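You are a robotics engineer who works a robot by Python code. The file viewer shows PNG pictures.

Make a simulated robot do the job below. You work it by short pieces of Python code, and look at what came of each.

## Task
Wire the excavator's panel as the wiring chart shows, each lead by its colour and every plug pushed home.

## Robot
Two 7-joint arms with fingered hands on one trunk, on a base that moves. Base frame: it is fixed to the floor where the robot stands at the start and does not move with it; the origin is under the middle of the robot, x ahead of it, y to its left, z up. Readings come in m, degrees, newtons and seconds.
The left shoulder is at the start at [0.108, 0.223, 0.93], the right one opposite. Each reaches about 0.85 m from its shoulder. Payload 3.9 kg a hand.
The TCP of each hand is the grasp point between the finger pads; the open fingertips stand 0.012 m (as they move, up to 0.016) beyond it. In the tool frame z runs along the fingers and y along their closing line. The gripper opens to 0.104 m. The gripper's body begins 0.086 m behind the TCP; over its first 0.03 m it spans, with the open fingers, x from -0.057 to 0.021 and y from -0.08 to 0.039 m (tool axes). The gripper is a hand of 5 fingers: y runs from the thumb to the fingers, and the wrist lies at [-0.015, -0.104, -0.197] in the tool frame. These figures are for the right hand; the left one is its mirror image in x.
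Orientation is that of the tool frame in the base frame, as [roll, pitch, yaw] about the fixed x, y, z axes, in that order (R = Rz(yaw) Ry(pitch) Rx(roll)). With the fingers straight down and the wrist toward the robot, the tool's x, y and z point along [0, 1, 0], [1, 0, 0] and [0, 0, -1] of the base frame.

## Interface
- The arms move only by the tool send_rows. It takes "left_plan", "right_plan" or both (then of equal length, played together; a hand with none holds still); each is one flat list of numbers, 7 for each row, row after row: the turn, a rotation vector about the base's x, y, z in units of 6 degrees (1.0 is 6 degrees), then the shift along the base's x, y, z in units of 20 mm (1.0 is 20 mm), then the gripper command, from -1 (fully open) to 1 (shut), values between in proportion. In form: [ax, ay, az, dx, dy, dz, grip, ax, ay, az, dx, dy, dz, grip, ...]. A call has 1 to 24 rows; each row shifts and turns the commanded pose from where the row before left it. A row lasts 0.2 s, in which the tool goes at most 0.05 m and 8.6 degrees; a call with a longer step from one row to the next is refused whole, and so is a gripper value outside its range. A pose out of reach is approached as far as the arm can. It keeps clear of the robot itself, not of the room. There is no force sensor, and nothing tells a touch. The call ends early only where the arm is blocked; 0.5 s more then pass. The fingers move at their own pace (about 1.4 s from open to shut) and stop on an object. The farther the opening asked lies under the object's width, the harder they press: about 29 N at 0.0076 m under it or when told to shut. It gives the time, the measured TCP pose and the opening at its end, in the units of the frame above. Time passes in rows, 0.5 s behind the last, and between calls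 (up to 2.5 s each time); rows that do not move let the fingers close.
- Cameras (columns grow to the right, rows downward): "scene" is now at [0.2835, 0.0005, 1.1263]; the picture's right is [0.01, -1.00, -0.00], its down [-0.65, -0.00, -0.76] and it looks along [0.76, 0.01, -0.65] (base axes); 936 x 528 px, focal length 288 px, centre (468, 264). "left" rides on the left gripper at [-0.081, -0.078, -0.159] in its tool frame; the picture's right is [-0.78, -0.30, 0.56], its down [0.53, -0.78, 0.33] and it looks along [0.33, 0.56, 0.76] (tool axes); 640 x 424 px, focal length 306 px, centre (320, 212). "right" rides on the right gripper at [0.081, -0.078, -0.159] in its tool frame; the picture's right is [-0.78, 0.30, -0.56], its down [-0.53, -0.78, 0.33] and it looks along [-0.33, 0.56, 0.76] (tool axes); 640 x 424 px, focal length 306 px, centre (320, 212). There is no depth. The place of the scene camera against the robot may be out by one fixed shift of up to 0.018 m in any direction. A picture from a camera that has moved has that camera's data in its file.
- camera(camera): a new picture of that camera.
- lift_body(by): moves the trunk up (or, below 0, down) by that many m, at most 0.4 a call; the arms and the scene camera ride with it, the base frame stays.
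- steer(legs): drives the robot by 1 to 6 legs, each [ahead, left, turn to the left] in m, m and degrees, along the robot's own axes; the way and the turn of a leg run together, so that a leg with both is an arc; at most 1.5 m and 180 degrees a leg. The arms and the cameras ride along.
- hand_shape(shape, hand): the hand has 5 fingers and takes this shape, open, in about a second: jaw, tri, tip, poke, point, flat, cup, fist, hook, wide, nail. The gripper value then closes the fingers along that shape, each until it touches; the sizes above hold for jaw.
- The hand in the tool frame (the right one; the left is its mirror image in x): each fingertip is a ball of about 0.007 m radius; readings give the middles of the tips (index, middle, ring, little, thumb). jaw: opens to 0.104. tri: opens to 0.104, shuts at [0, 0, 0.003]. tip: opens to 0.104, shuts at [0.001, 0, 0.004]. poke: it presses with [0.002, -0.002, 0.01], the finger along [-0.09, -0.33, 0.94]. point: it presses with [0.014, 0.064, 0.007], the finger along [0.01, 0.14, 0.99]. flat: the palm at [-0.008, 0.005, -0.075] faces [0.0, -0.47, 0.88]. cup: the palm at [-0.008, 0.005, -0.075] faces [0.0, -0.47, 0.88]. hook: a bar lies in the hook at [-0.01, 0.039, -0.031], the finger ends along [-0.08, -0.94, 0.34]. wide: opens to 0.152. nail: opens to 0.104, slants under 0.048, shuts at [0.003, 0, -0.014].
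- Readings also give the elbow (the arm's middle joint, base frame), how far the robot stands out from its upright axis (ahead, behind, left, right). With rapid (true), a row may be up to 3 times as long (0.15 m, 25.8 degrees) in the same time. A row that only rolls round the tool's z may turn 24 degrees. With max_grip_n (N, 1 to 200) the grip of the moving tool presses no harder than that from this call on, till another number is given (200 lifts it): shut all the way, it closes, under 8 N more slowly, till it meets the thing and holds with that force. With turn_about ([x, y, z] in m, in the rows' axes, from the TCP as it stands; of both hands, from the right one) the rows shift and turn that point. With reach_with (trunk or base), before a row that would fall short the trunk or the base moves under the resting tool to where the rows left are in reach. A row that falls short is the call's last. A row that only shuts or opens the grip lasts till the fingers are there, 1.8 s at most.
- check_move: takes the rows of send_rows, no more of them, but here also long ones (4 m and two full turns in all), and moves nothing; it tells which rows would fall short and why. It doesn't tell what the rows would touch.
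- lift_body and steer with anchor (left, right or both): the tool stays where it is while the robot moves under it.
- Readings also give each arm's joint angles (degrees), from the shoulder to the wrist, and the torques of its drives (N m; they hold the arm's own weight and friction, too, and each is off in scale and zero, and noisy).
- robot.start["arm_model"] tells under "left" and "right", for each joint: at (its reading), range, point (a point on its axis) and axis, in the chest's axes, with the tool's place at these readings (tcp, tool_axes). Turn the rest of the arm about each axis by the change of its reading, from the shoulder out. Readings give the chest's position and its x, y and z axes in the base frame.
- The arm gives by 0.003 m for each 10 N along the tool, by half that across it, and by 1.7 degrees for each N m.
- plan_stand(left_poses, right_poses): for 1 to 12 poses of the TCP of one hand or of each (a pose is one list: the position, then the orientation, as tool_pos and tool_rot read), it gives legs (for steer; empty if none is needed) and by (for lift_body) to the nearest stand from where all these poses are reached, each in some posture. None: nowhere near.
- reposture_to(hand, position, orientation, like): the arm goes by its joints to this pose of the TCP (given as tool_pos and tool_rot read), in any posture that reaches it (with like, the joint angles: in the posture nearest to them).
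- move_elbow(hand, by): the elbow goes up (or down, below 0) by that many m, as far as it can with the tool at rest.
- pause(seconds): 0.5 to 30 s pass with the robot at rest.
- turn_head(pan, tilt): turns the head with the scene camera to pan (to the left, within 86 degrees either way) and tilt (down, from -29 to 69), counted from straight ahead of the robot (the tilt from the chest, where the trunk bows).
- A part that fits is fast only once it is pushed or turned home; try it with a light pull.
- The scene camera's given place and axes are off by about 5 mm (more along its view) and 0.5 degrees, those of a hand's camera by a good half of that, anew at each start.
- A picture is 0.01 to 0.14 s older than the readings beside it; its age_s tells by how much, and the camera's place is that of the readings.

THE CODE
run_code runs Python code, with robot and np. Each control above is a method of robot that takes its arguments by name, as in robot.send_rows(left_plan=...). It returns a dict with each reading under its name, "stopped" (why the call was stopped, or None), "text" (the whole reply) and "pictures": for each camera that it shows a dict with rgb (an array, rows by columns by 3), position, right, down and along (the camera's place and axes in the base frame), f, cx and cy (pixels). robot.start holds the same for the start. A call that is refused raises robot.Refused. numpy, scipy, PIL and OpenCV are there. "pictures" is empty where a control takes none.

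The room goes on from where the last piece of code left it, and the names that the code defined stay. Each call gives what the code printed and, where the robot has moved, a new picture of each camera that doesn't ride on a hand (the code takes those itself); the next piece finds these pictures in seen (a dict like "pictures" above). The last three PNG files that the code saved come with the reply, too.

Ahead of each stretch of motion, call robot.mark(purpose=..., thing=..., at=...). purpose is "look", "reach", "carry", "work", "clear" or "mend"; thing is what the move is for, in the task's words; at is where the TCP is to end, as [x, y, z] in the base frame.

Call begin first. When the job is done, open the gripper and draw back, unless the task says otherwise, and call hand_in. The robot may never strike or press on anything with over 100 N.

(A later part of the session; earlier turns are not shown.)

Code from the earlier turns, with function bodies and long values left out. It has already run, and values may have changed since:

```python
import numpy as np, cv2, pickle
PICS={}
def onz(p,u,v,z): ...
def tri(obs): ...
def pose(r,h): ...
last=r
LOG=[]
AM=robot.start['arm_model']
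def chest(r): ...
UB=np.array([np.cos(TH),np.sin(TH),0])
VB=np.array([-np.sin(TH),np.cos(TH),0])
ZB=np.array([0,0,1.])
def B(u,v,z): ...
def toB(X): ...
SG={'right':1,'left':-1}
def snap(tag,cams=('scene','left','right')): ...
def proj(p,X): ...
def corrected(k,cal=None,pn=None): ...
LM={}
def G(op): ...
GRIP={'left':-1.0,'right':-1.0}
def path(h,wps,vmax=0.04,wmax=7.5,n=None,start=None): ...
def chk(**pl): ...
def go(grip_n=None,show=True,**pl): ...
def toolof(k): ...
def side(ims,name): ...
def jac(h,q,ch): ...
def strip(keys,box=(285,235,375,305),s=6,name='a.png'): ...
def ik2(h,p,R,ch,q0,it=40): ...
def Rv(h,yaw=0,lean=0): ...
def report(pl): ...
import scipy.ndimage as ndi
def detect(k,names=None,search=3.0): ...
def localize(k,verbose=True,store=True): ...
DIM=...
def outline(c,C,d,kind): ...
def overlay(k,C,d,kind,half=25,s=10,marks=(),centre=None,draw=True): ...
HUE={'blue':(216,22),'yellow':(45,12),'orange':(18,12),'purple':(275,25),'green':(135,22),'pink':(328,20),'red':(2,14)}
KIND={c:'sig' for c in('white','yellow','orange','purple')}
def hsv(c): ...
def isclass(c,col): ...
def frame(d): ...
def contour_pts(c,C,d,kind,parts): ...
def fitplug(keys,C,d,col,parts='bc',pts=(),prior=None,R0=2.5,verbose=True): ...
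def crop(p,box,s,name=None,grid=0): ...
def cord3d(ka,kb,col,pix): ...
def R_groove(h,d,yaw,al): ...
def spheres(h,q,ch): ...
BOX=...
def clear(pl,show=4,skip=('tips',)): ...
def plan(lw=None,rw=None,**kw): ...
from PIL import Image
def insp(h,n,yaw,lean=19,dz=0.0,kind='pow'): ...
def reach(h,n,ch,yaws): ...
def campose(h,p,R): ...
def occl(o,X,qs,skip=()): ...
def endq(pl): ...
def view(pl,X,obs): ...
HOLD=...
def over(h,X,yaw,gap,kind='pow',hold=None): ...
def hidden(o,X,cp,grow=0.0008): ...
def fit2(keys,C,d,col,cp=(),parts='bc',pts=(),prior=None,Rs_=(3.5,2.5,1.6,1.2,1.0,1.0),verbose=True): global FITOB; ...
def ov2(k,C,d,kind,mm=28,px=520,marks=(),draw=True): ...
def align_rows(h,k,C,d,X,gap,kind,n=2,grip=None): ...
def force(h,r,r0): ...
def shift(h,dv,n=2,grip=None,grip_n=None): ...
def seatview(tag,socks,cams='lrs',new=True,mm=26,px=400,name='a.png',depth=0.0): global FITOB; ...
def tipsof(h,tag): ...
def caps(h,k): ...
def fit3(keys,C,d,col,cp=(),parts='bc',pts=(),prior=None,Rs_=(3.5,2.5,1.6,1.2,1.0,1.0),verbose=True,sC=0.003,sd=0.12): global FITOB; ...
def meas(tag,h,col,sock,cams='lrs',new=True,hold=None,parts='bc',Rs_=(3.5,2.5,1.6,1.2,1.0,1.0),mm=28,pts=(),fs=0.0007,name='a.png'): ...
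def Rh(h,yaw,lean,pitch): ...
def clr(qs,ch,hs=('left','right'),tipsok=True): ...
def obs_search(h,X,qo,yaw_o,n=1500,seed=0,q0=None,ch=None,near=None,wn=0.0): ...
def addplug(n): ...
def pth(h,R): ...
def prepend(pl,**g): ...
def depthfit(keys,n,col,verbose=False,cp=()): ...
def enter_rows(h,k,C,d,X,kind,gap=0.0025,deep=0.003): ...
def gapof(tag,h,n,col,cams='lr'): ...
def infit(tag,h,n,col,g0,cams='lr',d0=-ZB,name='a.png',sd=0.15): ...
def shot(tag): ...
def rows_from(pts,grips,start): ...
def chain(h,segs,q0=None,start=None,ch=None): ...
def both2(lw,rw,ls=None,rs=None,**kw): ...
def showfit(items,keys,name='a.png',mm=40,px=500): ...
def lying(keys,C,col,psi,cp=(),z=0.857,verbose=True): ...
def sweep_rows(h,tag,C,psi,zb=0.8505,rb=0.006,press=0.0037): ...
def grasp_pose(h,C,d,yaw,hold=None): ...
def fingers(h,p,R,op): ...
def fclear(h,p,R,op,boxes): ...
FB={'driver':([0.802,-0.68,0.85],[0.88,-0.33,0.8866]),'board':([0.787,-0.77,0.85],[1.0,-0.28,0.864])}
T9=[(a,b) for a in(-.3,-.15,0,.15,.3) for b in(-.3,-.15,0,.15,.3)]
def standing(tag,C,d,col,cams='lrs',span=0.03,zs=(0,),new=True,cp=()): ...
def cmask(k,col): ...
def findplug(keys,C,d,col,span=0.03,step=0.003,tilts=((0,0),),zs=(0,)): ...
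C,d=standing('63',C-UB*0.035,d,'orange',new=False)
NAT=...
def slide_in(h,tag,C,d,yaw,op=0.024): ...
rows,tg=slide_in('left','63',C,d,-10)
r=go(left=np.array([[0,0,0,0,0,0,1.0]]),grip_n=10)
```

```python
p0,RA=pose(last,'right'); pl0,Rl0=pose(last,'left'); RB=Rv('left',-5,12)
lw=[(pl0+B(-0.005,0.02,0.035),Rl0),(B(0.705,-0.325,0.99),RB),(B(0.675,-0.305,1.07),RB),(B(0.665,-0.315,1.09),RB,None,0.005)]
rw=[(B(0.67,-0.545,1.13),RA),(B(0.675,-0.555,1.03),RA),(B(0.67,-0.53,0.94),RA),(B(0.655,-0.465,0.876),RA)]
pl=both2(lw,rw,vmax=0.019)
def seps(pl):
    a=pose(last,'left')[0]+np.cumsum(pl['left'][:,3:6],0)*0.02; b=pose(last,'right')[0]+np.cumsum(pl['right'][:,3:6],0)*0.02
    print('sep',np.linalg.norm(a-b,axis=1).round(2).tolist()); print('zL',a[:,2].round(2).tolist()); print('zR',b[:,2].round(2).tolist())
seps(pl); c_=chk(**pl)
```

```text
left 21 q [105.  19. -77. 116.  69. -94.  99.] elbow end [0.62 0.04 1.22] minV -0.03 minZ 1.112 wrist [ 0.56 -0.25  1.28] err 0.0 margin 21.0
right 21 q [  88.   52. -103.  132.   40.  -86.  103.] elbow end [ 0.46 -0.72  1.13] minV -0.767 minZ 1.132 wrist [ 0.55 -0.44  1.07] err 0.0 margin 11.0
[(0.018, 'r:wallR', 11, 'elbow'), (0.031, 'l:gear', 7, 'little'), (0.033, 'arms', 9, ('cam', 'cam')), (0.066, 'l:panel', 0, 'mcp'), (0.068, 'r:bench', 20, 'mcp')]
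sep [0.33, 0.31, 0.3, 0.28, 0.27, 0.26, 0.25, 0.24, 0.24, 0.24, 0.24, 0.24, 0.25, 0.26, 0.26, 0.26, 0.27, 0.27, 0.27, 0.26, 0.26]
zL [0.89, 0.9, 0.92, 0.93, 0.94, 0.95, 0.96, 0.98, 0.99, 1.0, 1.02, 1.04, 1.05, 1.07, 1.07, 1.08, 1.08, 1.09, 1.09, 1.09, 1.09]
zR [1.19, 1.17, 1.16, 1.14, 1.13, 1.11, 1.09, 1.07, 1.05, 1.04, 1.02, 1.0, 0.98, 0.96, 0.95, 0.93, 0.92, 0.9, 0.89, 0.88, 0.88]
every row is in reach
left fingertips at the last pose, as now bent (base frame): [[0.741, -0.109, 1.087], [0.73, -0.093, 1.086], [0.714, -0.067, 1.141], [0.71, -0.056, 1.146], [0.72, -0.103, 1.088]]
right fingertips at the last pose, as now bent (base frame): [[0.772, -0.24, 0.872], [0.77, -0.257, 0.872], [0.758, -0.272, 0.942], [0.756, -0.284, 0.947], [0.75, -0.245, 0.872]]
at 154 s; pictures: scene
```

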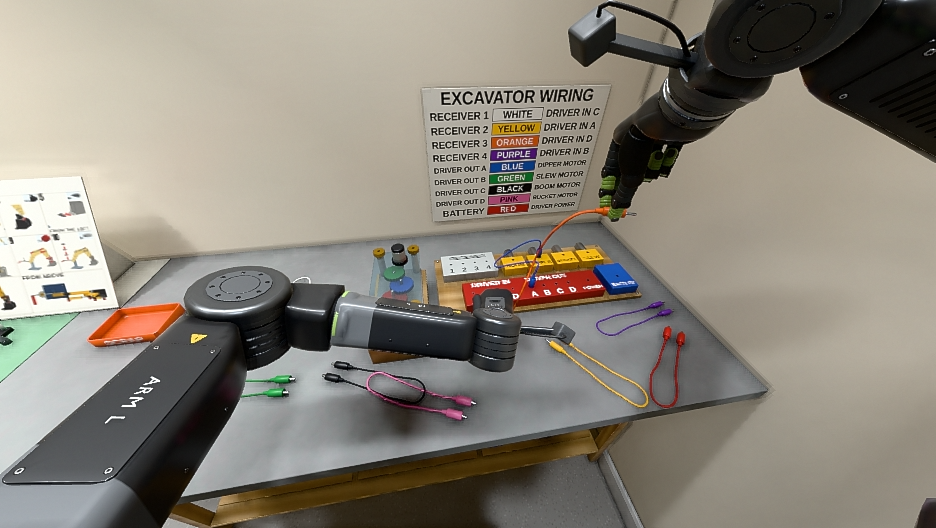

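```python
lw=[(pl0+B(-0.01,0.02,0.035),Rl0),(B(0.675,-0.315,0.99),RB),(B(0.66,-0.295,1.07),RB),(B(0.665,-0.312,1.09),RB,None,0.005)]
rw=[(B(0.70,-0.525,1.13),RA),(B(0.725,-0.535,1.03),RA),(B(0.71,-0.51,0.94),RA),(B(0.66,-0.46,0.877),RA)]
pl=both2(lw,rw,vmax=0.019); seps(pl)
robot.mark(purpose='carry',thing='orange lead',at=[float(x) for x in lw[-1][0]])
```

```text
left 21 q [104.  19. -76. 116.  68. -95.  99.] elbow end [0.62 0.05 1.22] minV -0.03 minZ 1.112 wrist [ 0.56 -0.25  1.28] err 0.0 margin 20.0
right 21 q [  89.   51. -103.  131.   41.  -86.  103.] elbow end [ 0.47 -0.72  1.13] minV -0.745 minZ 1.133 wrist [ 0.55 -0.44  1.07] err 0.0 margin 11.0
[(0.026, 'l:gear', 7, 'little'), (0.031, 'arms', 19, ('tips', 'cam')), (0.04, 'r:wallR', 10, 'elbow'), (0.067, 'l:panel', 0, 'mcp'), (0.069, 'r:bench', 20, 'mcp')]
sep [0.32, 0.3, 0.28, 0.27, 0.25, 0.24, 0.24, 0.23, 0.23, 0.23, 0.23, 0.24, 0.25, 0.25, 0.26, 0.26, 0.26, 0.26, 0.26, 0.26, 0.26]
zL [0.89, 0.9, 0.92, 0.93, 0.94, 0.95, 0.96, 0.97, 0.98, 1.0, 1.02, 1.04, 1.05, 1.07, 1.07, 1.08, 1.08, 1.09, 1.09, 1.09, 1.09]
zR [1.19, 1.17, 1.16, 1.14, 1.13, 1.11, 1.09, 1.07, 1.05, 1.04, 1.02, 1.0, 0.98, 0.96, 0.95, 0.93, 0.92, 0.9, 0.89, 0.88, 0.88]
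at 154 s; pictures: none, as the robot has not moved
```

```python
r=go(**pl); print(np.array(r['left_fingertips'])[[0,1,4]].tolist(),np.array(r['right_fingertips'])[[0,1,4]].tolist(),toB(np.array(r['right_elbow'])))
```

```text
t 158.3 stopped None base [0.322, -0.1488, 12.6] chest [0.3095, -0.1524, 1.1563]
  left [0.7279, -0.098, 1.0885] [179.8, 12.0, 102.7] open 0.0035 q [103.7, 18.9, -76.1, 116.5, 68.1, -95.3, 99.0] elbow [0.5806, 0.2297, 1.2187]
  right [0.7662, -0.2409, 0.8776] [-179.9, -0.4, 86.4] open 0.0015 q [88.3, 50.6, -102.3, 131.1, 40.5, -86.7, 102.6] elbow [0.6643, -0.5453, 1.1324]
[[-0.0101, 0.0097, 0.0048], [0.0083, 0.0048, 0.0023], [0.0001, -0.011, 0.003]] [[0.0084, 0.0081, 0.0042], [-0.0095, 0.0069, 0.0034], [0.0012, -0.0152, 0.0043]] [ 0.4708 -0.719   1.1324]
at 158 s; pictures: scene
```

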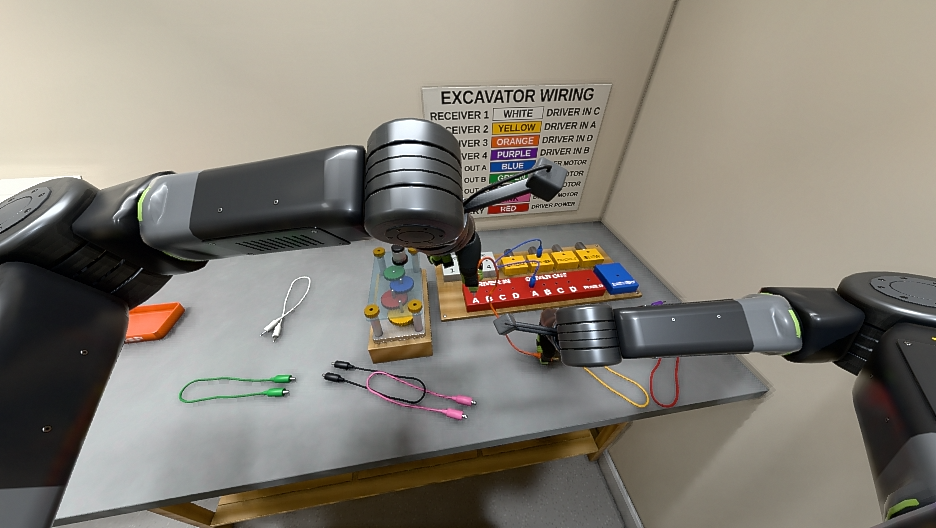

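```python
shot('66')
def two(tag,name='b.png'): side([Image.fromarray(PICS[c+tag]['rgb']).resize((960,636),Image.LANCZOS) for c in 'lr'],name)
two('66')
```

```text
at 158 s; pictures: b.png
```

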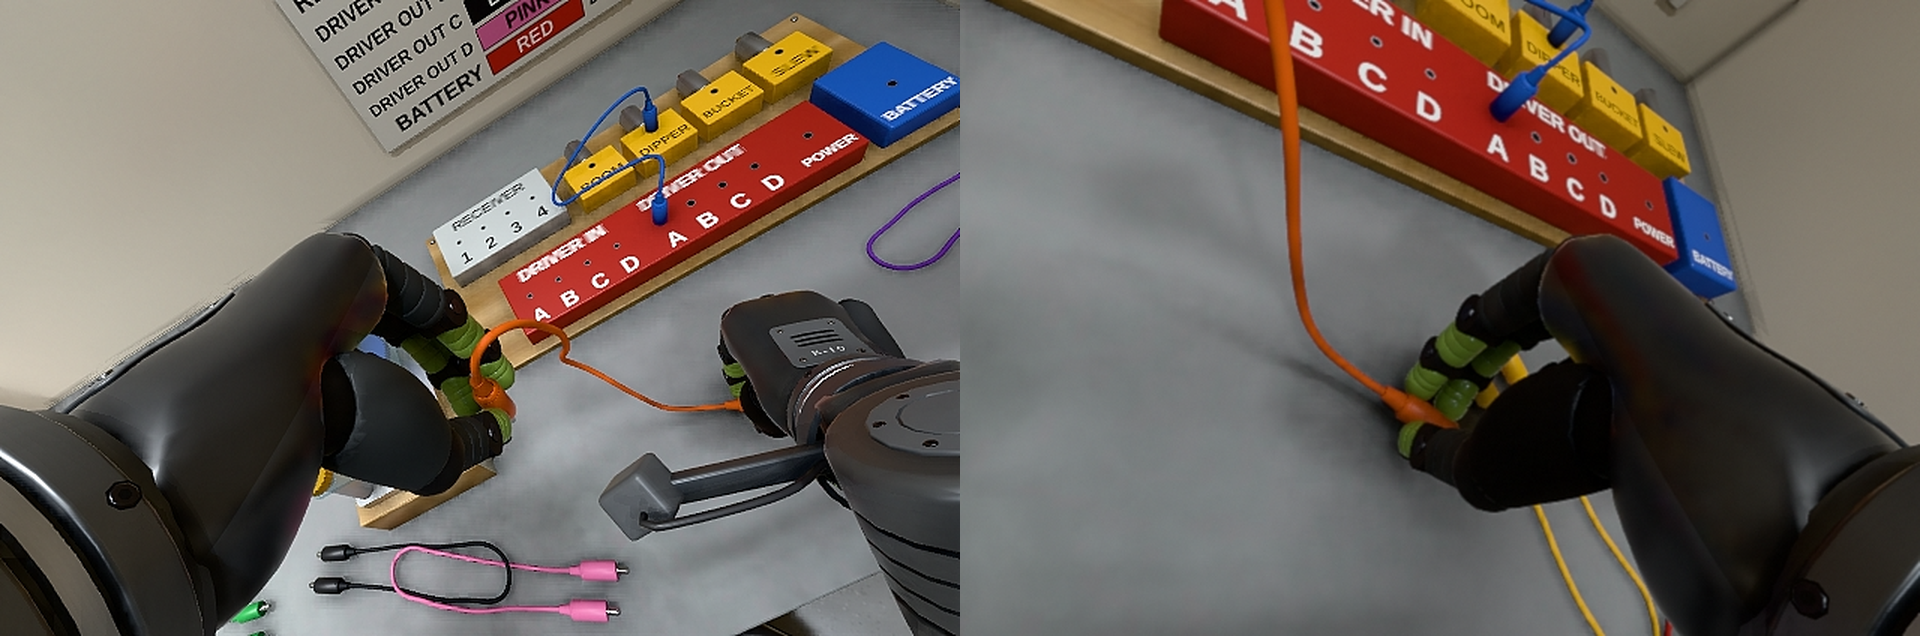

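```python
def let_stand(hA,dzB,pA,RA2):
    hB='left' if hA=='right' else 'right'; GRIP[hA]=G(0.032)
    pb,Rb=pose(last,hB); w={hB:[(pb+ZB*dzB,Rb)],hA:[(pA,RA2)]}
    pl=both2(w['left'],w['right'],vmax=0.013); return prepend(pl)
pl=let_stand('right',0.048,B(0.662,-0.47,0.897),Rv('right',-8,8))
robot.mark(purpose='reach',thing='orange lead, first plug',at=[float(x) for x in B(0.665,-0.42,0.882)])
r=go(**pl)
```

```text
left 5 q [108.  18. -72. 112.  74. -98.  96.] elbow end [0.62 0.04 1.24] minV 0.038 minZ 1.222 wrist [ 0.56 -0.25  1.33] err 0.0 margin 17.0
right 5 q [  90.   63. -101.  132.   43.  -66.   87.] elbow end [ 0.41 -0.76  1.14] minV -0.759 minZ 1.133 wrist [ 0.55 -0.5   1.09] err 0.0 margin 11.0
[(0.026, 'r:wallR', 4, 'elbow'), (0.038, 'arms', 0, ('tips', 'cam')), (0.073, 'r:bench', 0, 'mcp'), (0.103, 'r:panel', 0, 'mcp'), (0.112, 'r:pOA', 4, 'fing')]
t 161.0 stopped None base [0.322, -0.1488, 12.6] chest [0.3071, -0.1521, 1.1599]
  left [0.7271, -0.0991, 1.1382] [179.8, 12.0, 102.7] open 0.0035 q [107.5, 18.0, -71.9, 112.3, 73.0, -97.8, 95.7] elbow [0.5811, 0.223, 1.2457]
  right [0.7735, -0.2492, 0.8973] [179.9, -7.7, 99.1] open 0.0317 q [90.3, 62.6, -101.7, 132.0, 42.8, -66.5, 87.2] elbow [0.6181, -0.5958, 1.1472]
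at 161 s; pictures: scene
```

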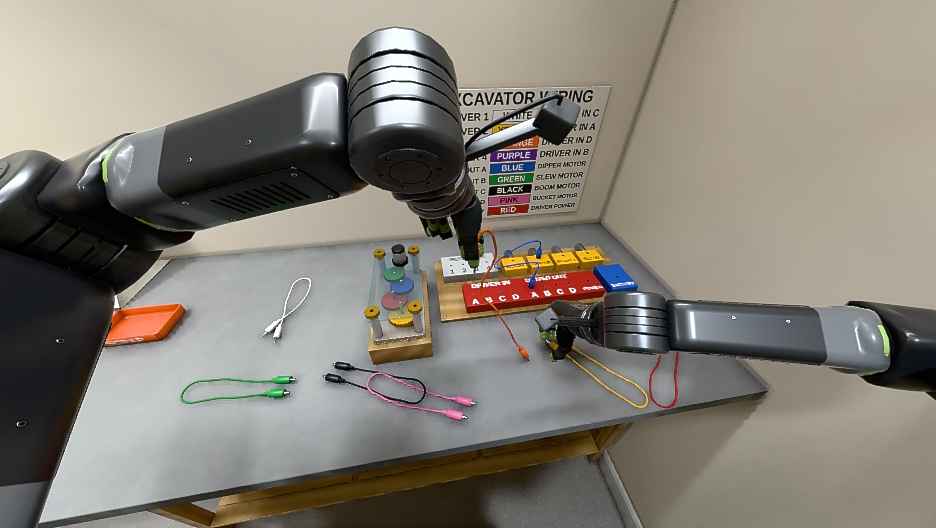

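```python
C,d=standing('67',B(0.665,-0.415,0.876),B(0,-0.25,-0.97),'orange',span=0.04,zs=(-0.004,0,0.008)); two('67')
```

```text
coarse 2.82 [ 0.675 -0.411  0.876] [ 0.15 -0.25 -0.96]
fit n [42, 48, 47] rms 0.67 C [ 0.6741 -0.4127  0.8721] d [-0.148 -0.451 -0.88 ] sd mm [0.19 0.09 0.5 ] deg [0.4 0.5]
tip z 0.8481 tilt 28.4
at 162 s; pictures: a.png, b.png
```

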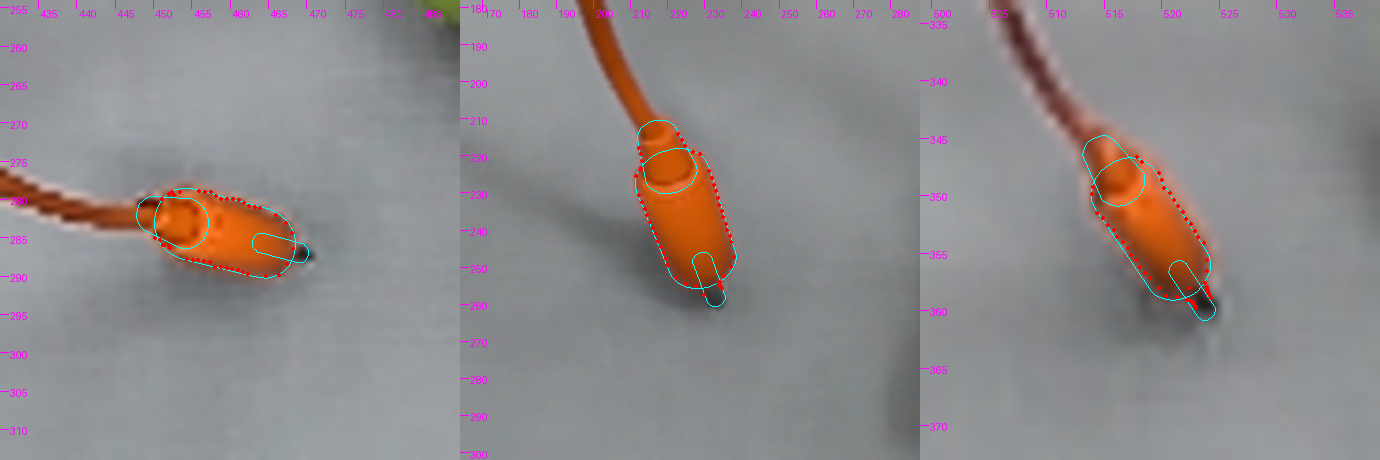

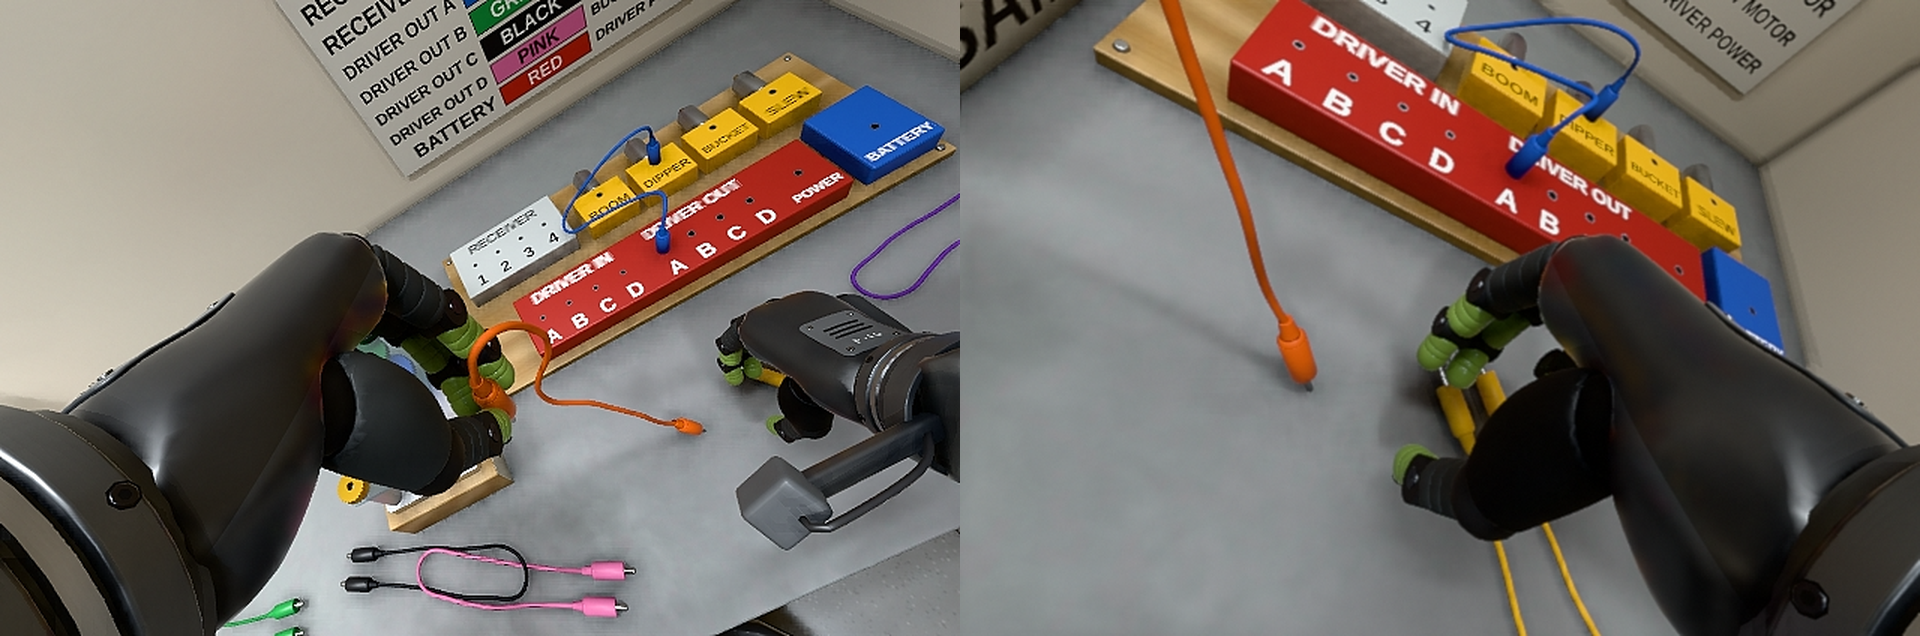

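```python
def refit_stand(tag,C,d,col,cams='lr',zb=0.8505,cp=()):
    D=DIM[KIND[col]]; K=[c+tag for c in cams]
    C,d=fit3(K,C,d,col,cp,parts='bcp',sd=0.3,prior=lambda C,d:((C+d*(D['lb']/2+D['lp']))[2]-zb-0.0004)/0.0005)
    side([ov2(k,C,d,KIND[col],mm=40,px=460) for k in K],'a.png'); return C,d
C,d=refit_stand('67',C,d,'orange')
NAT['right']=(np.array([0.0008,0.0005,0.006]),np.array([-0.31,-0.02,0.95]))
rows,tg=slide_in('right','67',C,d,-12)
```

```text
fit n [55, 54] rms 0.91 C [ 0.6743 -0.4128  0.8712] d [-0.174 -0.467 -0.867] sd mm [0.24 0.09 0.62] deg [0.5 0.4]
target [ 0.6742 -0.4124  0.8773] z [-0.09 -0.18 -0.98] {'driver': np.float64(0.0732), 'board': np.float64(0.0685)}
right 6 q [  91.   35. -104.  122.   48.  -94.   96.] elbow end [ 0.53 -0.66  1.14] minV -0.745 minZ 1.144 wrist [ 0.58 -0.36  1.08] err 0.0 margin 13.0
[(0.032, 'arms', 5, ('tips', 'wrist')), (0.04, 'r:wallR', 0, 'elbow'), (0.069, 'r:bench', 4, 'mcp'), (0.074, 'r:gear', 5, 'cam')]
at 162 s; pictures: a.png
```

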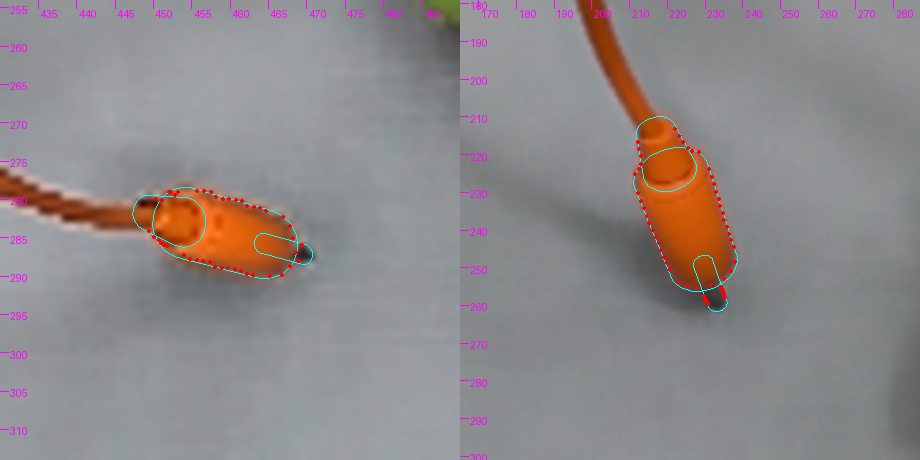

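```python
c=corrected('r67'); v=c['position']-C; C=C+v/v[2]*0.002
rows,tg=slide_in('right','67',C,d,-12)
r=go(right=rows); snap('68',('right',))
r=go(right=np.array([[0,0,0,0,0,0,1.0]]),grip_n=10); print(np.array(r['right_fingertips'])[[0,1,4]].tolist())
shot('69'); strip(['r68','r69'],(265,215,365,315),6,'b.png')
_,_,HR=meas('69','right','orange',None,cams='r',new=False,hold=NAT['right'],name='a.png')
_,_,HL=meas('69','left','orange',None,cams='l',new=False,hold=NAT['left'],name='c.png')
```

```text
target [ 0.6734 -0.4122  0.8793] z [-0.09 -0.18 -0.98] {'driver': np.float64(0.0742), 'board': np.float64(0.07)}
right 6 q [  91.   35. -104.  122.   48.  -94.   96.] elbow end [ 0.53 -0.66  1.15] minV -0.745 minZ 1.145 wrist [ 0.58 -0.36  1.08] err 0.0 margin 13.0
[(0.032, 'arms', 5, ('tips', 'wrist')), (0.04, 'r:wallR', 0, 'elbow'), (0.071, 'r:bench', 4, 'mcp'), (0.076, 'r:gear', 5, 'cam')]
t 163.3 stopped None base [0.322, -0.1488, 12.6] chest [0.3083, -0.1509, 1.1565]
  right [0.7669, -0.1917, 0.8798] [-177.2, 11.4, 94.3] open 0.0265 q [92.0, 34.9, -103.8, 122.4, 48.5, -93.6, 95.6] elbow [0.7036, -0.4669, 1.1448]
t 165.2 stopped None base [0.322, -0.1488, 12.6] chest [0.3081, -0.151, 1.1565]
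  right [0.7667, -0.1922, 0.88] [-177.2, 11.4, 94.3] open 0.0019 q [92.0, 35.0, -103.8, 122.5, 48.5, -93.6, 95.5] elbow [0.7036, -0.4669, 1.1448]
[[0.0094, 0.0101, 0.0036], [-0.0097, 0.0067, 0.0035], [-0.0006, -0.0104, 0.0025]]
fit n [23] rms 0.82 C [ 0.6749 -0.4117  0.8743] d [-0.235 -0.422 -0.876] sd mm [0.4  0.55 0.77] deg [0.7 1.3]
in tool [0.0016 0.0016 0.0049] [-0.281 -0.09   0.956] finger dist [10.8 12.4 12.4]
fit n [22] rms 0.9 C [ 0.6651 -0.3155  1.1301] d [ 0.028  0.033 -0.999] sd mm [0.42 0.33 1.03] deg [0.5 0.8]
in tool [-0.0014 -0.0001  0.0077] [0.244 0.021 0.97 ] finger dist [11.6 11.9 11.1]
at 165 s; pictures: scene, b.png, a.png, c.png
```

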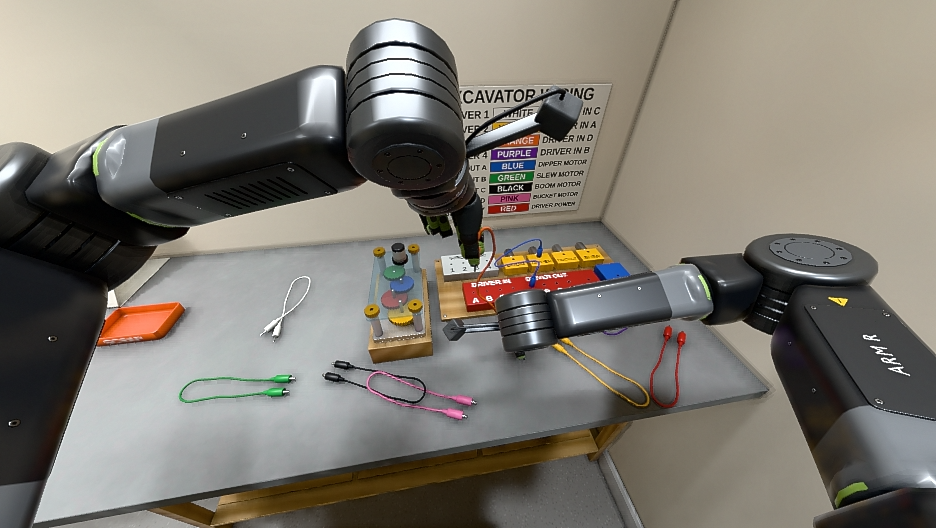

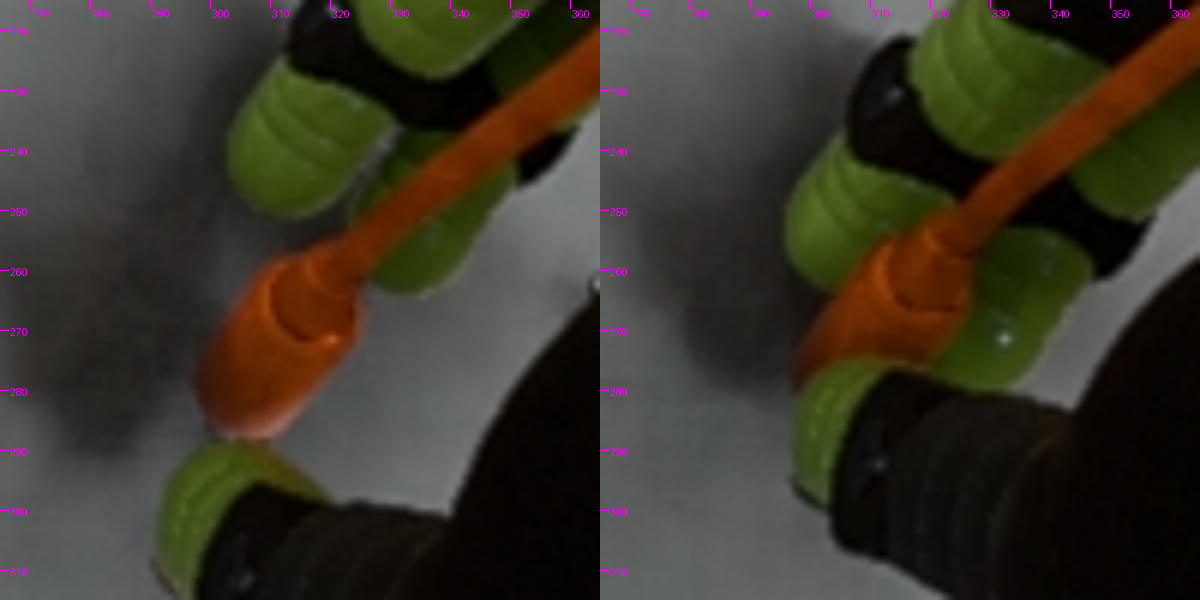

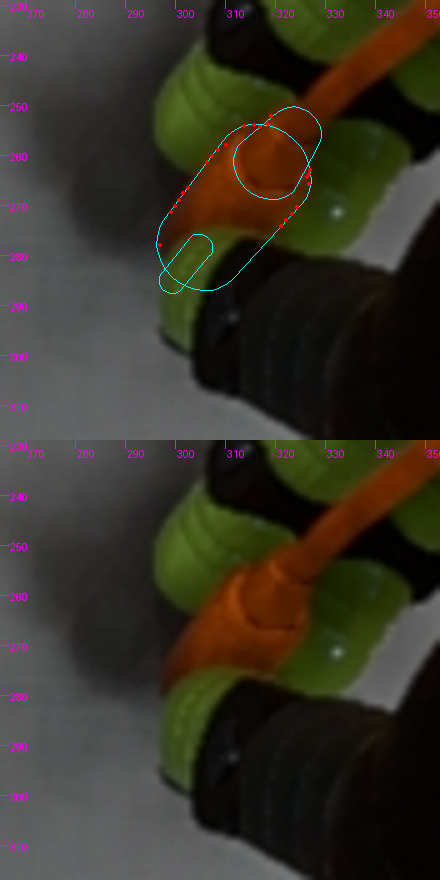

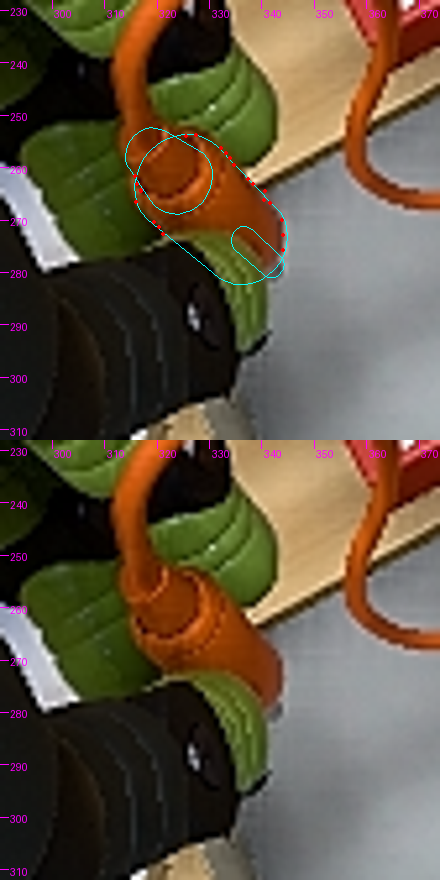

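```python
HOLD['left']=HL; HOLD['right']=HR
pL,RL_=over('left',LM['ID'],-10,0.006,'sig')
p0,R0=pose(last,'right'); pl0,Rl0=pose(last,'left')
x=[0.815,-0.585,0.935,14,10,36]; pO,RO=B(*x[:3]),Rh('right',*x[3:])
rw=[(p0+B(0.01,-0.02,0.04),Rh('right',-10,-4,-2),None,0.02),(B(0.75,-0.53,0.945),Rh('right',3,5,18)),(pO,RO)]
lw=[(pl0+B(0.02,0.0,-0.015),Rl0,None,0.01),(B(0.76,-0.365,1.03),RL_),(pL+ZB*0.035+VB*0.015,RL_),(pL,RL_,None,0.018)]
pl=both2(lw,rw,toolof('l69'),None,vmax=0.03); seps(pl); view(pl,LM['ID']+ZB*0.012,'right')
```

```text
left 14 q [ 87.  -4. -87.  62.  55. -63.  72.] elbow end [ 0.62 -0.09  1.12] minV -0.086 minZ 1.121 wrist [ 0.74 -0.36  1.12] err 0.0 margin 18.0
right 14 q [ 73.  71. -88.  98.  17.  -1.  73.] elbow end [ 0.36 -0.77  1.11] minV -0.778 minZ 1.113 wrist [ 0.63 -0.68  1.03] err 0.0 margin 15.0
[(0.007, 'r:wallR', 10, 'elbow'), (0.025, 'l:pOA', 13, 'tips'), (0.027, 'arms', 2, ('tips', 'cam')), (0.059, 'r:pOA', 11, 'tips'), (0.072, 'r:panel', 13, 'thenar')]
sep [0.27, 0.25, 0.24, 0.22, 0.2, 0.18, 0.16, 0.16, 0.15, 0.15, 0.14, 0.14, 0.14, 0.14]
zL [1.14, 1.13, 1.12, 1.11, 1.08, 1.06, 1.04, 1.02, 1.0, 0.98, 0.97, 0.95, 0.93, 0.93]
zR [0.89, 0.9, 0.91, 0.92, 0.93, 0.94, 0.94, 0.94, 0.94, 0.94, 0.94, 0.94, 0.94, 0.94]
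right cam sees at [146. 192.] dist 0.262 elev 29.0 az 32 [(0.039, 'l:thumb'), (0.045, 'l:fing'), (0.049, 'r:wrist')]
head [(0.01, 'l:thumb'), (0.024, 'l:thenar'), (0.029, 'l:wrist')]
at 165 s; pictures: none, as the robot has not moved
```

```python
for x in ([0.83,-0.57,0.935,5,5,36],[0.84,-0.575,0.935,5,0,38],[0.82,-0.575,0.935,0,8,32],[0.85,-0.57,0.94,8,5,42]):
    pO,RO=B(*x[:3]),Rh('right',*x[3:])
    rw=[(p0+B(0.015,-0.02,0.04),Rh('right',-12,-6,-2),None,0.02),(B(0.765,-0.525,0.945),Rh('right',-5,0,18)),(pO,RO)]
    pl=both2(lw,rw,toolof('l69'),None,vmax=0.03); view(pl,LM['ID']+ZB*0.012,'right')
```

```text
left 14 q [ 87.  -4. -87.  62.  55. -63.  72.] elbow end [ 0.62 -0.09  1.12] minV -0.086 minZ 1.121 wrist [ 0.74 -0.36  1.12] err 0.0 margin 18.0
right 14 q [ 78.  67. -94. 105.  -5. -25.  95.] elbow end [ 0.38 -0.77  1.12] minV -0.767 minZ 1.115 wrist [ 0.63 -0.62  1.03] err 0.0 margin 18.0
[(0.018, 'r:wallR', 12, 'elbow'), (0.021, 'arms', 3, ('tips', 'cam')), (0.025, 'l:pOA', 13, 'tips'), (0.042, 'r:pOA', 11, 'tips'), (0.069, 'r:panel', 13, 'thenar')]
right cam sees at [119. 206.] dist 0.222 elev 34.0 az 21 [(0.032, 'l:thumb'), (0.045, 'l:fing'), (0.049, 'r:wrist')]
head [(0.01, 'l:thumb'), (0.024, 'l:thenar'), (0.029, 'l:wrist')]
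left 14 q [ 87.  -4. -87.  62.  55. -63.  72.] elbow end [ 0.62 -0.09  1.12] minV -0.086 minZ 1.121 wrist [ 0.74 -0.36  1.12] err 0.0 margin 18.0
right 14 q [ 78.  66. -95. 105.  -9. -31.  97.] elbow end [ 0.39 -0.76  1.11] minV -0.764 minZ 1.113 wrist [ 0.63 -0.61  1.03] err 0.0 margin 18.0
[(0.021, 'arms', 3, ('tips', 'cam')), (0.021, 'r:wallR', 11, 'elbow'), (0.025, 'l:pOA', 13, 'tips'), (0.042, 'r:pOA', 10, 'tips'), (0.065, 'r:panel', 13, 'thenar')]
right cam sees at [ 91. 198.] dist 0.206 elev 33.0 az 20 [(0.032, 'l:thumb'), (0.045, 'l:fing'), (0.049, 'r:wrist')]
head [(0.01, 'l:thumb'), (0.024, 'l:thenar'), (0.029, 'l:wrist')]
left 14 q [ 87.  -4. -87.  62.  55. -63.  72.] elbow end [ 0.62 -0.09  1.12] minV -0.086 minZ 1.121 wrist [ 0.74 -0.36  1.12] err 0.0 margin 18.0
right 14 q [ 82.  68. -97. 107.   6. -28.  91.] elbow end [ 0.38 -0.77  1.13] minV -0.769 minZ 1.125 wrist [ 0.62 -0.62  1.04] err 0.0 margin 18.0
[(0.016, 'r:wallR', 13, 'elbow'), (0.021, 'arms', 3, ('tips', 'cam')), (0.025, 'l:pOA', 13, 'tips'), (0.046, 'r:pOA', 11, 'tips'), (0.076, 'r:panel', 13, 'thenar')]
right cam sees at [115. 203.] dist 0.23 elev 37.0 az 21 [(0.03, 'l:thumb'), (0.044, 'l:fing'), (0.049, 'r:wrist')]
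head [(0.01, 'l:thumb'), (0.024, 'l:thenar'), (0.029, 'l:wrist')]
left 14 q [ 87.  -4. -87.  62.  55. -63.  72.] elbow end [ 0.62 -0.09  1.12] minV -0.086 minZ 1.121 wrist [ 0.74 -0.36  1.12] err 0.0 margin 18.0
right 14 q [ 69.  65. -84. 100. -22. -19. 107.] elbow end [ 0.38 -0.76  1.09] minV -0.766 minZ 1.093 wrist [ 0.64 -0.63  1.01] err 0.0 margin 18.0
[(0.019, 'r:wallR', 11, 'elbow'), (0.021, 'arms', 2, ('tips', 'cam')), (0.025, 'l:pOA', 13, 'tips'), (0.038, 'r:pOA', 10, 'tips'), (0.063, 'r:panel', 13, 'thenar')]
right cam sees at [ 94. 224.] dist 0.212 elev 32.0 az 25 [(0.035, 'l:thumb'), (0.045, 'l:fing'), (0.049, 'r:wrist')]
head [(0.01, 'l:thumb'), (0.024, 'l:thenar'), (0.029, 'l:wrist')]
at 165 s; pictures: none, as the robot has not moved
```

```python
for l in LOG[-60::4]:
    x,y,hd=l['robot x, y, heading']; e=np.array(l['right_elbow']); a=np.radians(hd); lat=-(e[0]-x)*np.sin(a)+(e[1]-y)*np.cos(a)
    print(l['t'],toB(e).round(3),round(l['stands out'][3]+lat,3),end=' | ')
c=corrected('s62'); print()
print('bench edge',[toB(onz(c,u,v,0.851)).round(3) for u,v in [(603,222),(767,392),(690,311)]])
side([crop(PICS['s62'],(560,400,700,528),5,None,10),crop(PICS['s62'],(680,300,820,428),5,None,10)],'a.png')
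def elbow_q(h,q,dz,ch=None):
    ch=ch or chest(last); q=np.array(q,float); lo,hi=np.array(AM[h]['range']).T; J,p,R,P=jac(h,q,ch); z0=P[3][2]; Vs=[]
    for i in range(200):
        J,_,_,P=jac(h,q,ch); n=np.linalg.svd(J)[2][-1]; P2=jac(h,q+n*0.5,ch)[3]
        if (P2[3][2]-P[3][2])*dz<0: n=-n
        q2=q+n*1.5
        if (q2<lo+3).any() or (q2>hi-3).any(): break
        q,_,P=ik2(h,p,R,ch,q2); Vs.append(toB(P[3])[1])
        if abs(P[3][2]-z0)>=abs(dz): break
    print('elbow',toB(P[3]).round(3),'q',q.round(),'minV',round(min(Vs),3) if Vs else None); return q
q2=elbow_q('right',last['right_joint angles'],-0.15)
```

```text
39.5 [ 0.412 -0.683  0.957] 0.078 | 48.2 [ 0.411 -0.682  0.958] 0.078 | 54.3 [ 0.411 -0.682  0.958] 0.078 | 59.5 [ 0.411 -0.68   0.958] 0.08 | 66.6 [ 0.41  -0.684  0.96 ] 0.077 | 79.2 [ 0.457 -0.568  0.912] 0.072 | 89.9 [ 0.49  -0.697  1.096] 0.079 | 100.3 [ 0.497 -0.698  1.169] 0.083 | 110.2 [ 0.441 -0.701  1.018] 0.082 | 117.5 [ 0.515 -0.643  1.038] 0.078 | 121.2 [ 0.514 -0.638  1.034] 0.081 | 128.1 [ 0.347 -0.724  0.978] 0.075 | 135.6 [ 0.346 -0.725  0.98 ] 0.075 | 147.9 [ 0.469 -0.704  1.25 ] 0.077 | 158.3 [ 0.471 -0.719  1.132] 0.071 | 
bench edge [array([ 1.138, -0.872,  0.851]), array([ 0.525, -0.847,  0.851]), array([ 0.725, -0.858,  0.851])]
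elbow [ 0.494 -0.644  1.004] q [  60.   33.  -68.  123.   30. -112.   73.] minV -0.661
at 165 s; pictures: a.png
```

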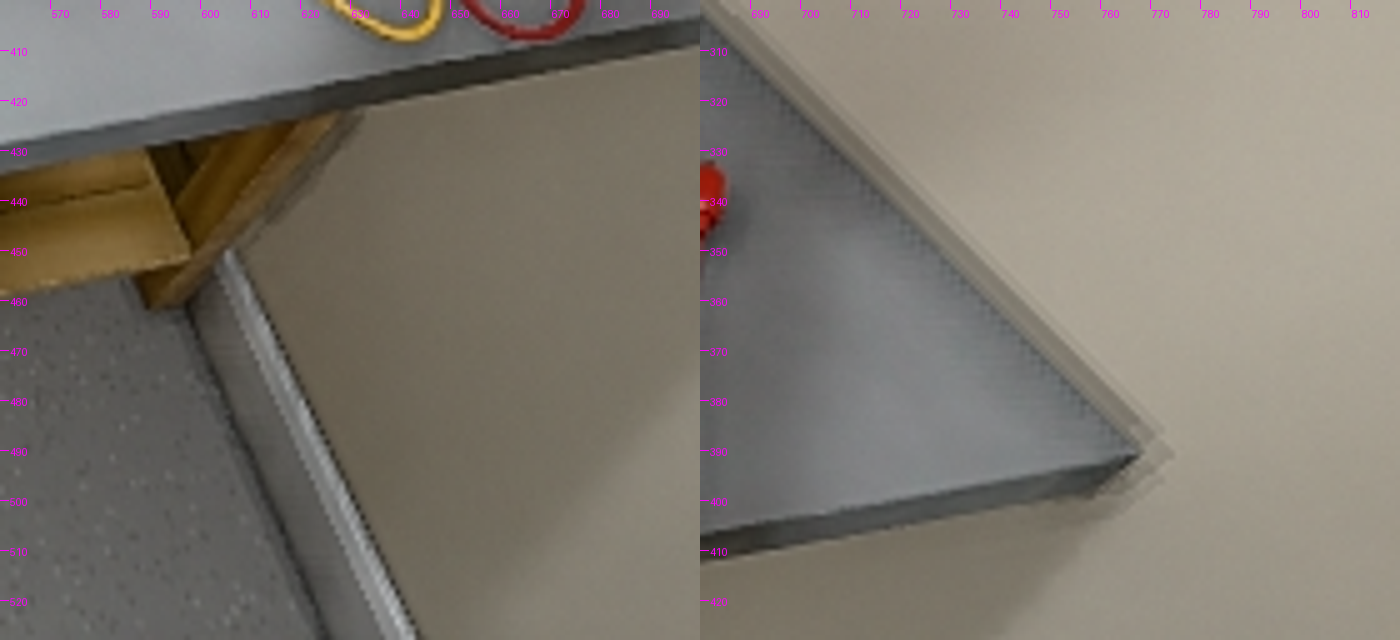

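```python
print('skirting foot',[toB(onz(c,u,v,0.0)).round(3) for u,v in [(597,462),(625,527)]],'top z=.08',[toB(onz(c,u,v,0.08)).round(3) for u,v in [(607,451),(643,527)]])
print(robot.start['text'][:100] if 'text' in robot.start else '')
q2=elbow_q('right',last['right_joint angles'],-0.11)
for x in ([0.815,-0.585,0.935,14,10,36],[0.825,-0.58,0.935,10,8,36]):
    pO,RO=B(*x[:3]),Rh('right',*x[3:])
    rw=[(p0+B(0.01,-0.02,0.04),Rh('right',-10,-4,-2),None,0.02),(B(0.75,-0.53,0.945),Rh('right',3,5,18)),(pO,RO)]
    qq=chain('right',[('obs',rw)],q0=q2)
    pr,Rr=over('right',LM['R3'],-10,0.006,'sig'); chain('right',[('R3',[(pr+B(-0.03,-0.08,0.05),Rr),(pr,Rr)])],q0=qq,start=(pO,RO))
```

```text
skirting foot [array([ 0.663, -0.847,  0.   ]), array([ 0.462, -0.842,  0.   ])] top z=.08 [array([ 0.673, -0.871,  0.08 ]), array([ 0.446, -0.867,  0.08 ])]
t: 0.0
left_tool_pos: [0.5791, 0.1718, 1.1264]
left_tool_rot: [-179.9, -0.1, 90.0]
left_opening: 0.1
elbow [ 0.504 -0.654  1.034] q [  67.   35.  -76.  123.   35. -109.   78.] minV -0.661
r obs q [ 69.  71. -83.  98.  61.  -2.  28.] elbow [ 0.35 -0.77  1.11] minV -0.775 minZ 1.04 err 0.0 margin 8.0
r R3 q [ 79.  22. -75.  66.  50. -55.  59.] elbow [ 0.56 -0.59  1.08] minV -0.768 minZ 1.08 err 0.0 margin 45.0
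r obs q [ 53.  68. -62. 101.  32. -13.  51.] elbow [ 0.35 -0.77  1.07] minV -0.772 minZ 1.04 err 0.0 margin 8.0
r R3 q [ 78.  22. -73.  66.  49. -56.  58.] elbow [ 0.56 -0.59  1.08] minV -0.762 minZ 1.08 err 0.0 margin 43.0
at 165 s; pictures: none, as the robot has not moved
```

```python
BOX['wallR']=([-2,-2,0],[2,-0.842,3])
c66,c67r,c62=corrected('l66'),corrected('r67'),corrected('r63')
X,e=tri([(corrected('l67'),564/1.5,225/1.5),(c67r,(1447-960)/1.5,37/1.5),(c62,(1227-960)/1.5,205/1.5)]); print('blue loop tip',toB(X),e)
pR,RR_=over('right',LM['R3'],-10,0.006,'sig')
rw=[(p0+B(0.01,-0.03,0.045),Rh('right',-10,-4,-2),None,0.02),(B(0.80,-0.45,0.98),RR_),(pR+B(-0.03,0.0,0.04),RR_),(pR,RR_,None,0.018)]
for x in ([0.785,-0.305,0.935,-15,5,25],[0.77,-0.31,0.925,-20,8,25],[0.76,-0.31,0.92,-10,5,20]):
    pO,RO=B(*x[:3]),Rh('left',*x[3:])
    lw=[(pl0+B(0.0,0.02,-0.015),Rl0,None,0.008),(B(0.70,-0.29,1.04),Rh('left',-8,8,10)),(pO,RO,None,0.02)]
    pl=both2(lw,rw,None,toolof('r69'),vmax=0.03); view(pl,LM['R3']+ZB*0.012,'left')
seps(pl)
```

```text
blue loop tip [ 0.9278 -0.4273  0.8874] [array([0.5, 1.8]), array([ 0.7, -0.6]), array([ 0.6, -1.3])]
left 16 q [  87.   24. -100.  111.   17.  -72.   96.] elbow end [0.62 0.07 1.12] minV 0.044 minZ 1.121 wrist [ 0.62 -0.23  1.07] err 0.0 margin 17.0
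right 16 q [ 89.  23. -93.  66.  60. -47.  66.] elbow end [ 0.56 -0.6   1.13] minV -0.726 minZ 1.13 wrist [ 0.81 -0.43  1.1 ] err 0.0 margin 17.0
[(-0.007, 'l:gear', 13, 'little'), (0.02, 'arms', 3, ('tips', 'cam')), (0.051, 'r:pOA', 7, 'tips'), (0.051, 'r:wallR', 5, 'elbow'), (0.078, 'r:panel', 15, 'thenar')]
left cam sees at [350. 168.] dist 0.364 elev 25.0 az -8 [(0.023, 'r:thumb'), (0.028, 'l:fing'), (0.037, 'l:mcp')]
head [(0.012, 'r:thumb'), (0.027, 'l:mcp'), (0.027, 'r:thenar')]
left 16 q [ 84.  27. -99. 114.  14. -65.  95.] elbow end [0.61 0.09 1.11] minV 0.044 minZ 1.107 wrist [ 0.62 -0.21  1.06] err 0.0 margin 17.0
right 16 q [ 89.  23. -93.  66.  60. -47.  66.] elbow end [ 0.56 -0.6   1.13] minV -0.726 minZ 1.13 wrist [ 0.81 -0.43  1.1 ] err 0.0 margin 17.0
[(-0.012, 'l:gear', 15, 'palm'), (0.02, 'arms', 3, ('tips', 'cam')), (0.051, 'r:pOA', 7, 'tips'), (0.051, 'r:wallR', 5, 'elbow'), (0.078, 'r:panel', 15, 'thenar')]
left cam sees at [322. 171.] dist 0.377 elev 23.0 az -10 [(0.013, 'l:fing'), (0.023, 'l:mcp'), (0.025, 'r:thumb')]
head [(0.012, 'r:thumb'), (0.027, 'r:thenar'), (0.034, 'l:mcp')]
left 16 q [  87.   20. -100.  112.   22.  -80.  100.] elbow end [0.62 0.05 1.12] minV 0.044 minZ 1.12 wrist [ 0.6  -0.25  1.07] err 0.0 margin 17.0
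right 16 q [ 89.  23. -93.  66.  60. -47.  66.] elbow end [ 0.56 -0.6   1.13] minV -0.726 minZ 1.13 wrist [ 0.81 -0.43  1.1 ] err 0.0 margin 17.0
[(-0.002, 'l:gear', 12, 'little'), (0.02, 'arms', 3, ('tips', 'cam')), (0.051, 'r:pOA', 7, 'tips'), (0.051, 'r:wallR', 5, 'elbow'), (0.078, 'r:panel', 15, 'thenar')]
left cam sees at [337. 137.] dist 0.371 elev 24.0 az -4 [(0.023, 'r:thumb'), (0.035, 'l:fing'), (0.037, 'l:mcp')]
head [(0.012, 'r:thumb'), (0.027, 'r:thenar'), (0.035, 'l:mcp')]
sep [0.27, 0.26, 0.26, 0.24, 0.23, 0.21, 0.2, 0.2, 0.19, 0.19, 0.19, 0.19, 0.2, 0.2, 0.2, 0.2]
zL [1.14, 1.13, 1.13, 1.12, 1.11, 1.08, 1.05, 1.03, 1.01, 1.0, 0.98, 0.96, 0.95, 0.94, 0.92, 0.92]
zR [0.89, 0.91, 0.92, 0.94, 0.95, 0.97, 0.98, 0.98, 0.98, 0.98, 0.97, 0.97, 0.96, 0.95, 0.93, 0.92]
at 165 s; pictures: none, as the robot has not moved
```

```python
pR,RR_=over('right',LM['R3'],0,0.006,'sig')
rw=[(p0+B(0.012,-0.035,0.04),Rh('right',-10,-4,-2),None,0.02),(B(0.80,-0.455,0.975),RR_),(pR+B(-0.03,0.0,0.04),RR_),(pR,RR_,None,0.018)]
for x in ([0.775,-0.345,0.93,-15,3,22],[0.765,-0.335,0.925,-12,0,22]):
    pO,RO=B(*x[:3]),Rh('left',*x[3:])
    lw=[(pl0+B(-0.005,0.015,-0.005),Rl0,None,0.004),(B(0.69,-0.32,1.05),Rh('left',-8,5,10)),(pO,RO,None,0.025)]
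    pl=both2(lw,rw,None,toolof('r69'),vmax=0.03); view(pl,LM['R3']+ZB*0.012,'left')
seps(pl); c_=chk(**pl)
```

```text
left 16 q [  91.   15. -102.  106.   23.  -75.   98.] elbow end [0.63 0.02 1.14] minV 0.02 minZ 1.138 wrist [ 0.61 -0.28  1.07] err 0.0 margin 17.0
right 16 q [ 89.  24. -92.  62.  72. -42.  47.] elbow end [ 0.56 -0.6   1.13] minV -0.733 minZ 1.13 wrist [ 0.82 -0.45  1.1 ] err 0.0 margin 18.0
[(0.025, 'arms', 3, ('tips', 'cam')), (0.035, 'l:gear', 13, 'little'), (0.044, 'r:pOA', 7, 'tips'), (0.044, 'r:wallR', 5, 'elbow'), (0.078, 'r:bench', 0, 'mcp')]
left cam sees at [316. 176.] dist 0.365 elev 25.0 az 0 [(0.009, 'l:fing'), (0.02, 'l:mcp'), (0.023, 'r:thumb')]
head [(0.004, 'l:mcp'), (0.016, 'r:thumb'), (0.019, 'l:mcp2')]
left 16 q [  92.   13. -104.  107.   24.  -82.  101.] elbow end [0.63 0.01 1.14] minV 0.008 minZ 1.143 wrist [ 0.6  -0.28  1.07] err 0.0 margin 17.0
right 16 q [ 89.  24. -92.  62.  72. -42.  47.] elbow end [ 0.56 -0.6   1.13] minV -0.733 minZ 1.13 wrist [ 0.82 -0.45  1.1 ] err 0.0 margin 18.0
[(0.025, 'arms', 3, ('tips', 'cam')), (0.03, 'l:gear', 13, 'little'), (0.044, 'r:pOA', 7, 'tips'), (0.044, 'r:wallR', 5, 'elbow'), (0.078, 'r:bench', 0, 'mcp')]
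left cam sees at [328. 158.] dist 0.369 elev 23.0 az 1 [(0.022, 'l:fing'), (0.024, 'r:thumb'), (0.028, 'l:mcp')]
head [(0.016, 'l:mcp'), (0.016, 'r:thumb'), (0.03, 'l:mcp2')]
sep [0.27, 0.27, 0.27, 0.26, 0.25, 0.24, 0.23, 0.21, 0.2, 0.19, 0.19, 0.19, 0.19, 0.19, 0.19, 0.19]
zL [1.14, 1.14, 1.14, 1.14, 1.13, 1.12, 1.1, 1.07, 1.04, 1.02, 1.0, 0.98, 0.97, 0.95, 0.93, 0.92]
zR [0.89, 0.9, 0.92, 0.93, 0.95, 0.96, 0.97, 0.98, 0.97, 0.97, 0.97, 0.97, 0.96, 0.95, 0.93, 0.92]
every row is in reach
left fingertips at the last pose, as now bent (base frame): [[0.842, -0.1, 0.925], [0.835, -0.082, 0.925], [0.8, -0.069, 0.983], [0.796, -0.058, 0.986], [0.822, -0.092, 0.918]]
right fingertips at the last pose, as now bent (base frame): [[1.026, -0.068, 0.922], [1.028, -0.086, 0.917], [1.02, -0.122, 0.974], [1.023, -0.135, 0.975], [1.009, -0.083, 0.919]]
at 165 s; pictures: scene
```

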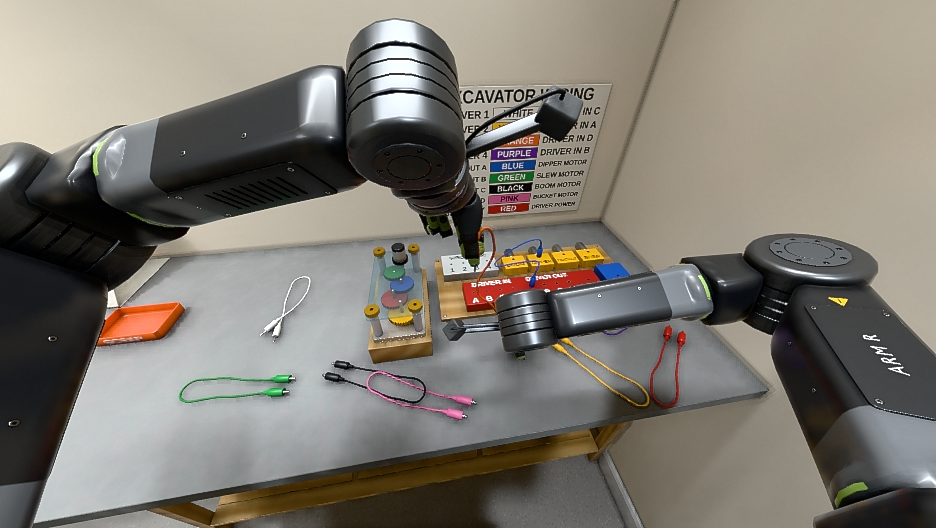

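```python
robot.mark(purpose='carry',thing='orange lead to RECEIVER 3',at=[float(x) for x in pR])
r=go(**pl)
```

```text
t 168.9 stopped None base [0.322, -0.1488, 12.6] chest [0.3113, -0.1526, 1.1567]
  left [0.83, -0.0917, 0.9254] [158.3, 0.1, 95.3] open 0.0036 q [91.4, 12.8, -103.8, 107.6, 24.2, -81.9, 100.4] elbow [0.6056, 0.2002, 1.14]
  right [1.0187, -0.0797, 0.9232] [174.7, -16.2, 108.6] open 0.0016 q [88.3, 24.1, -91.7, 63.0, 71.0, -42.2, 47.3] elbow [0.7178, -0.4069, 1.129]
at 169 s; pictures: scene
```

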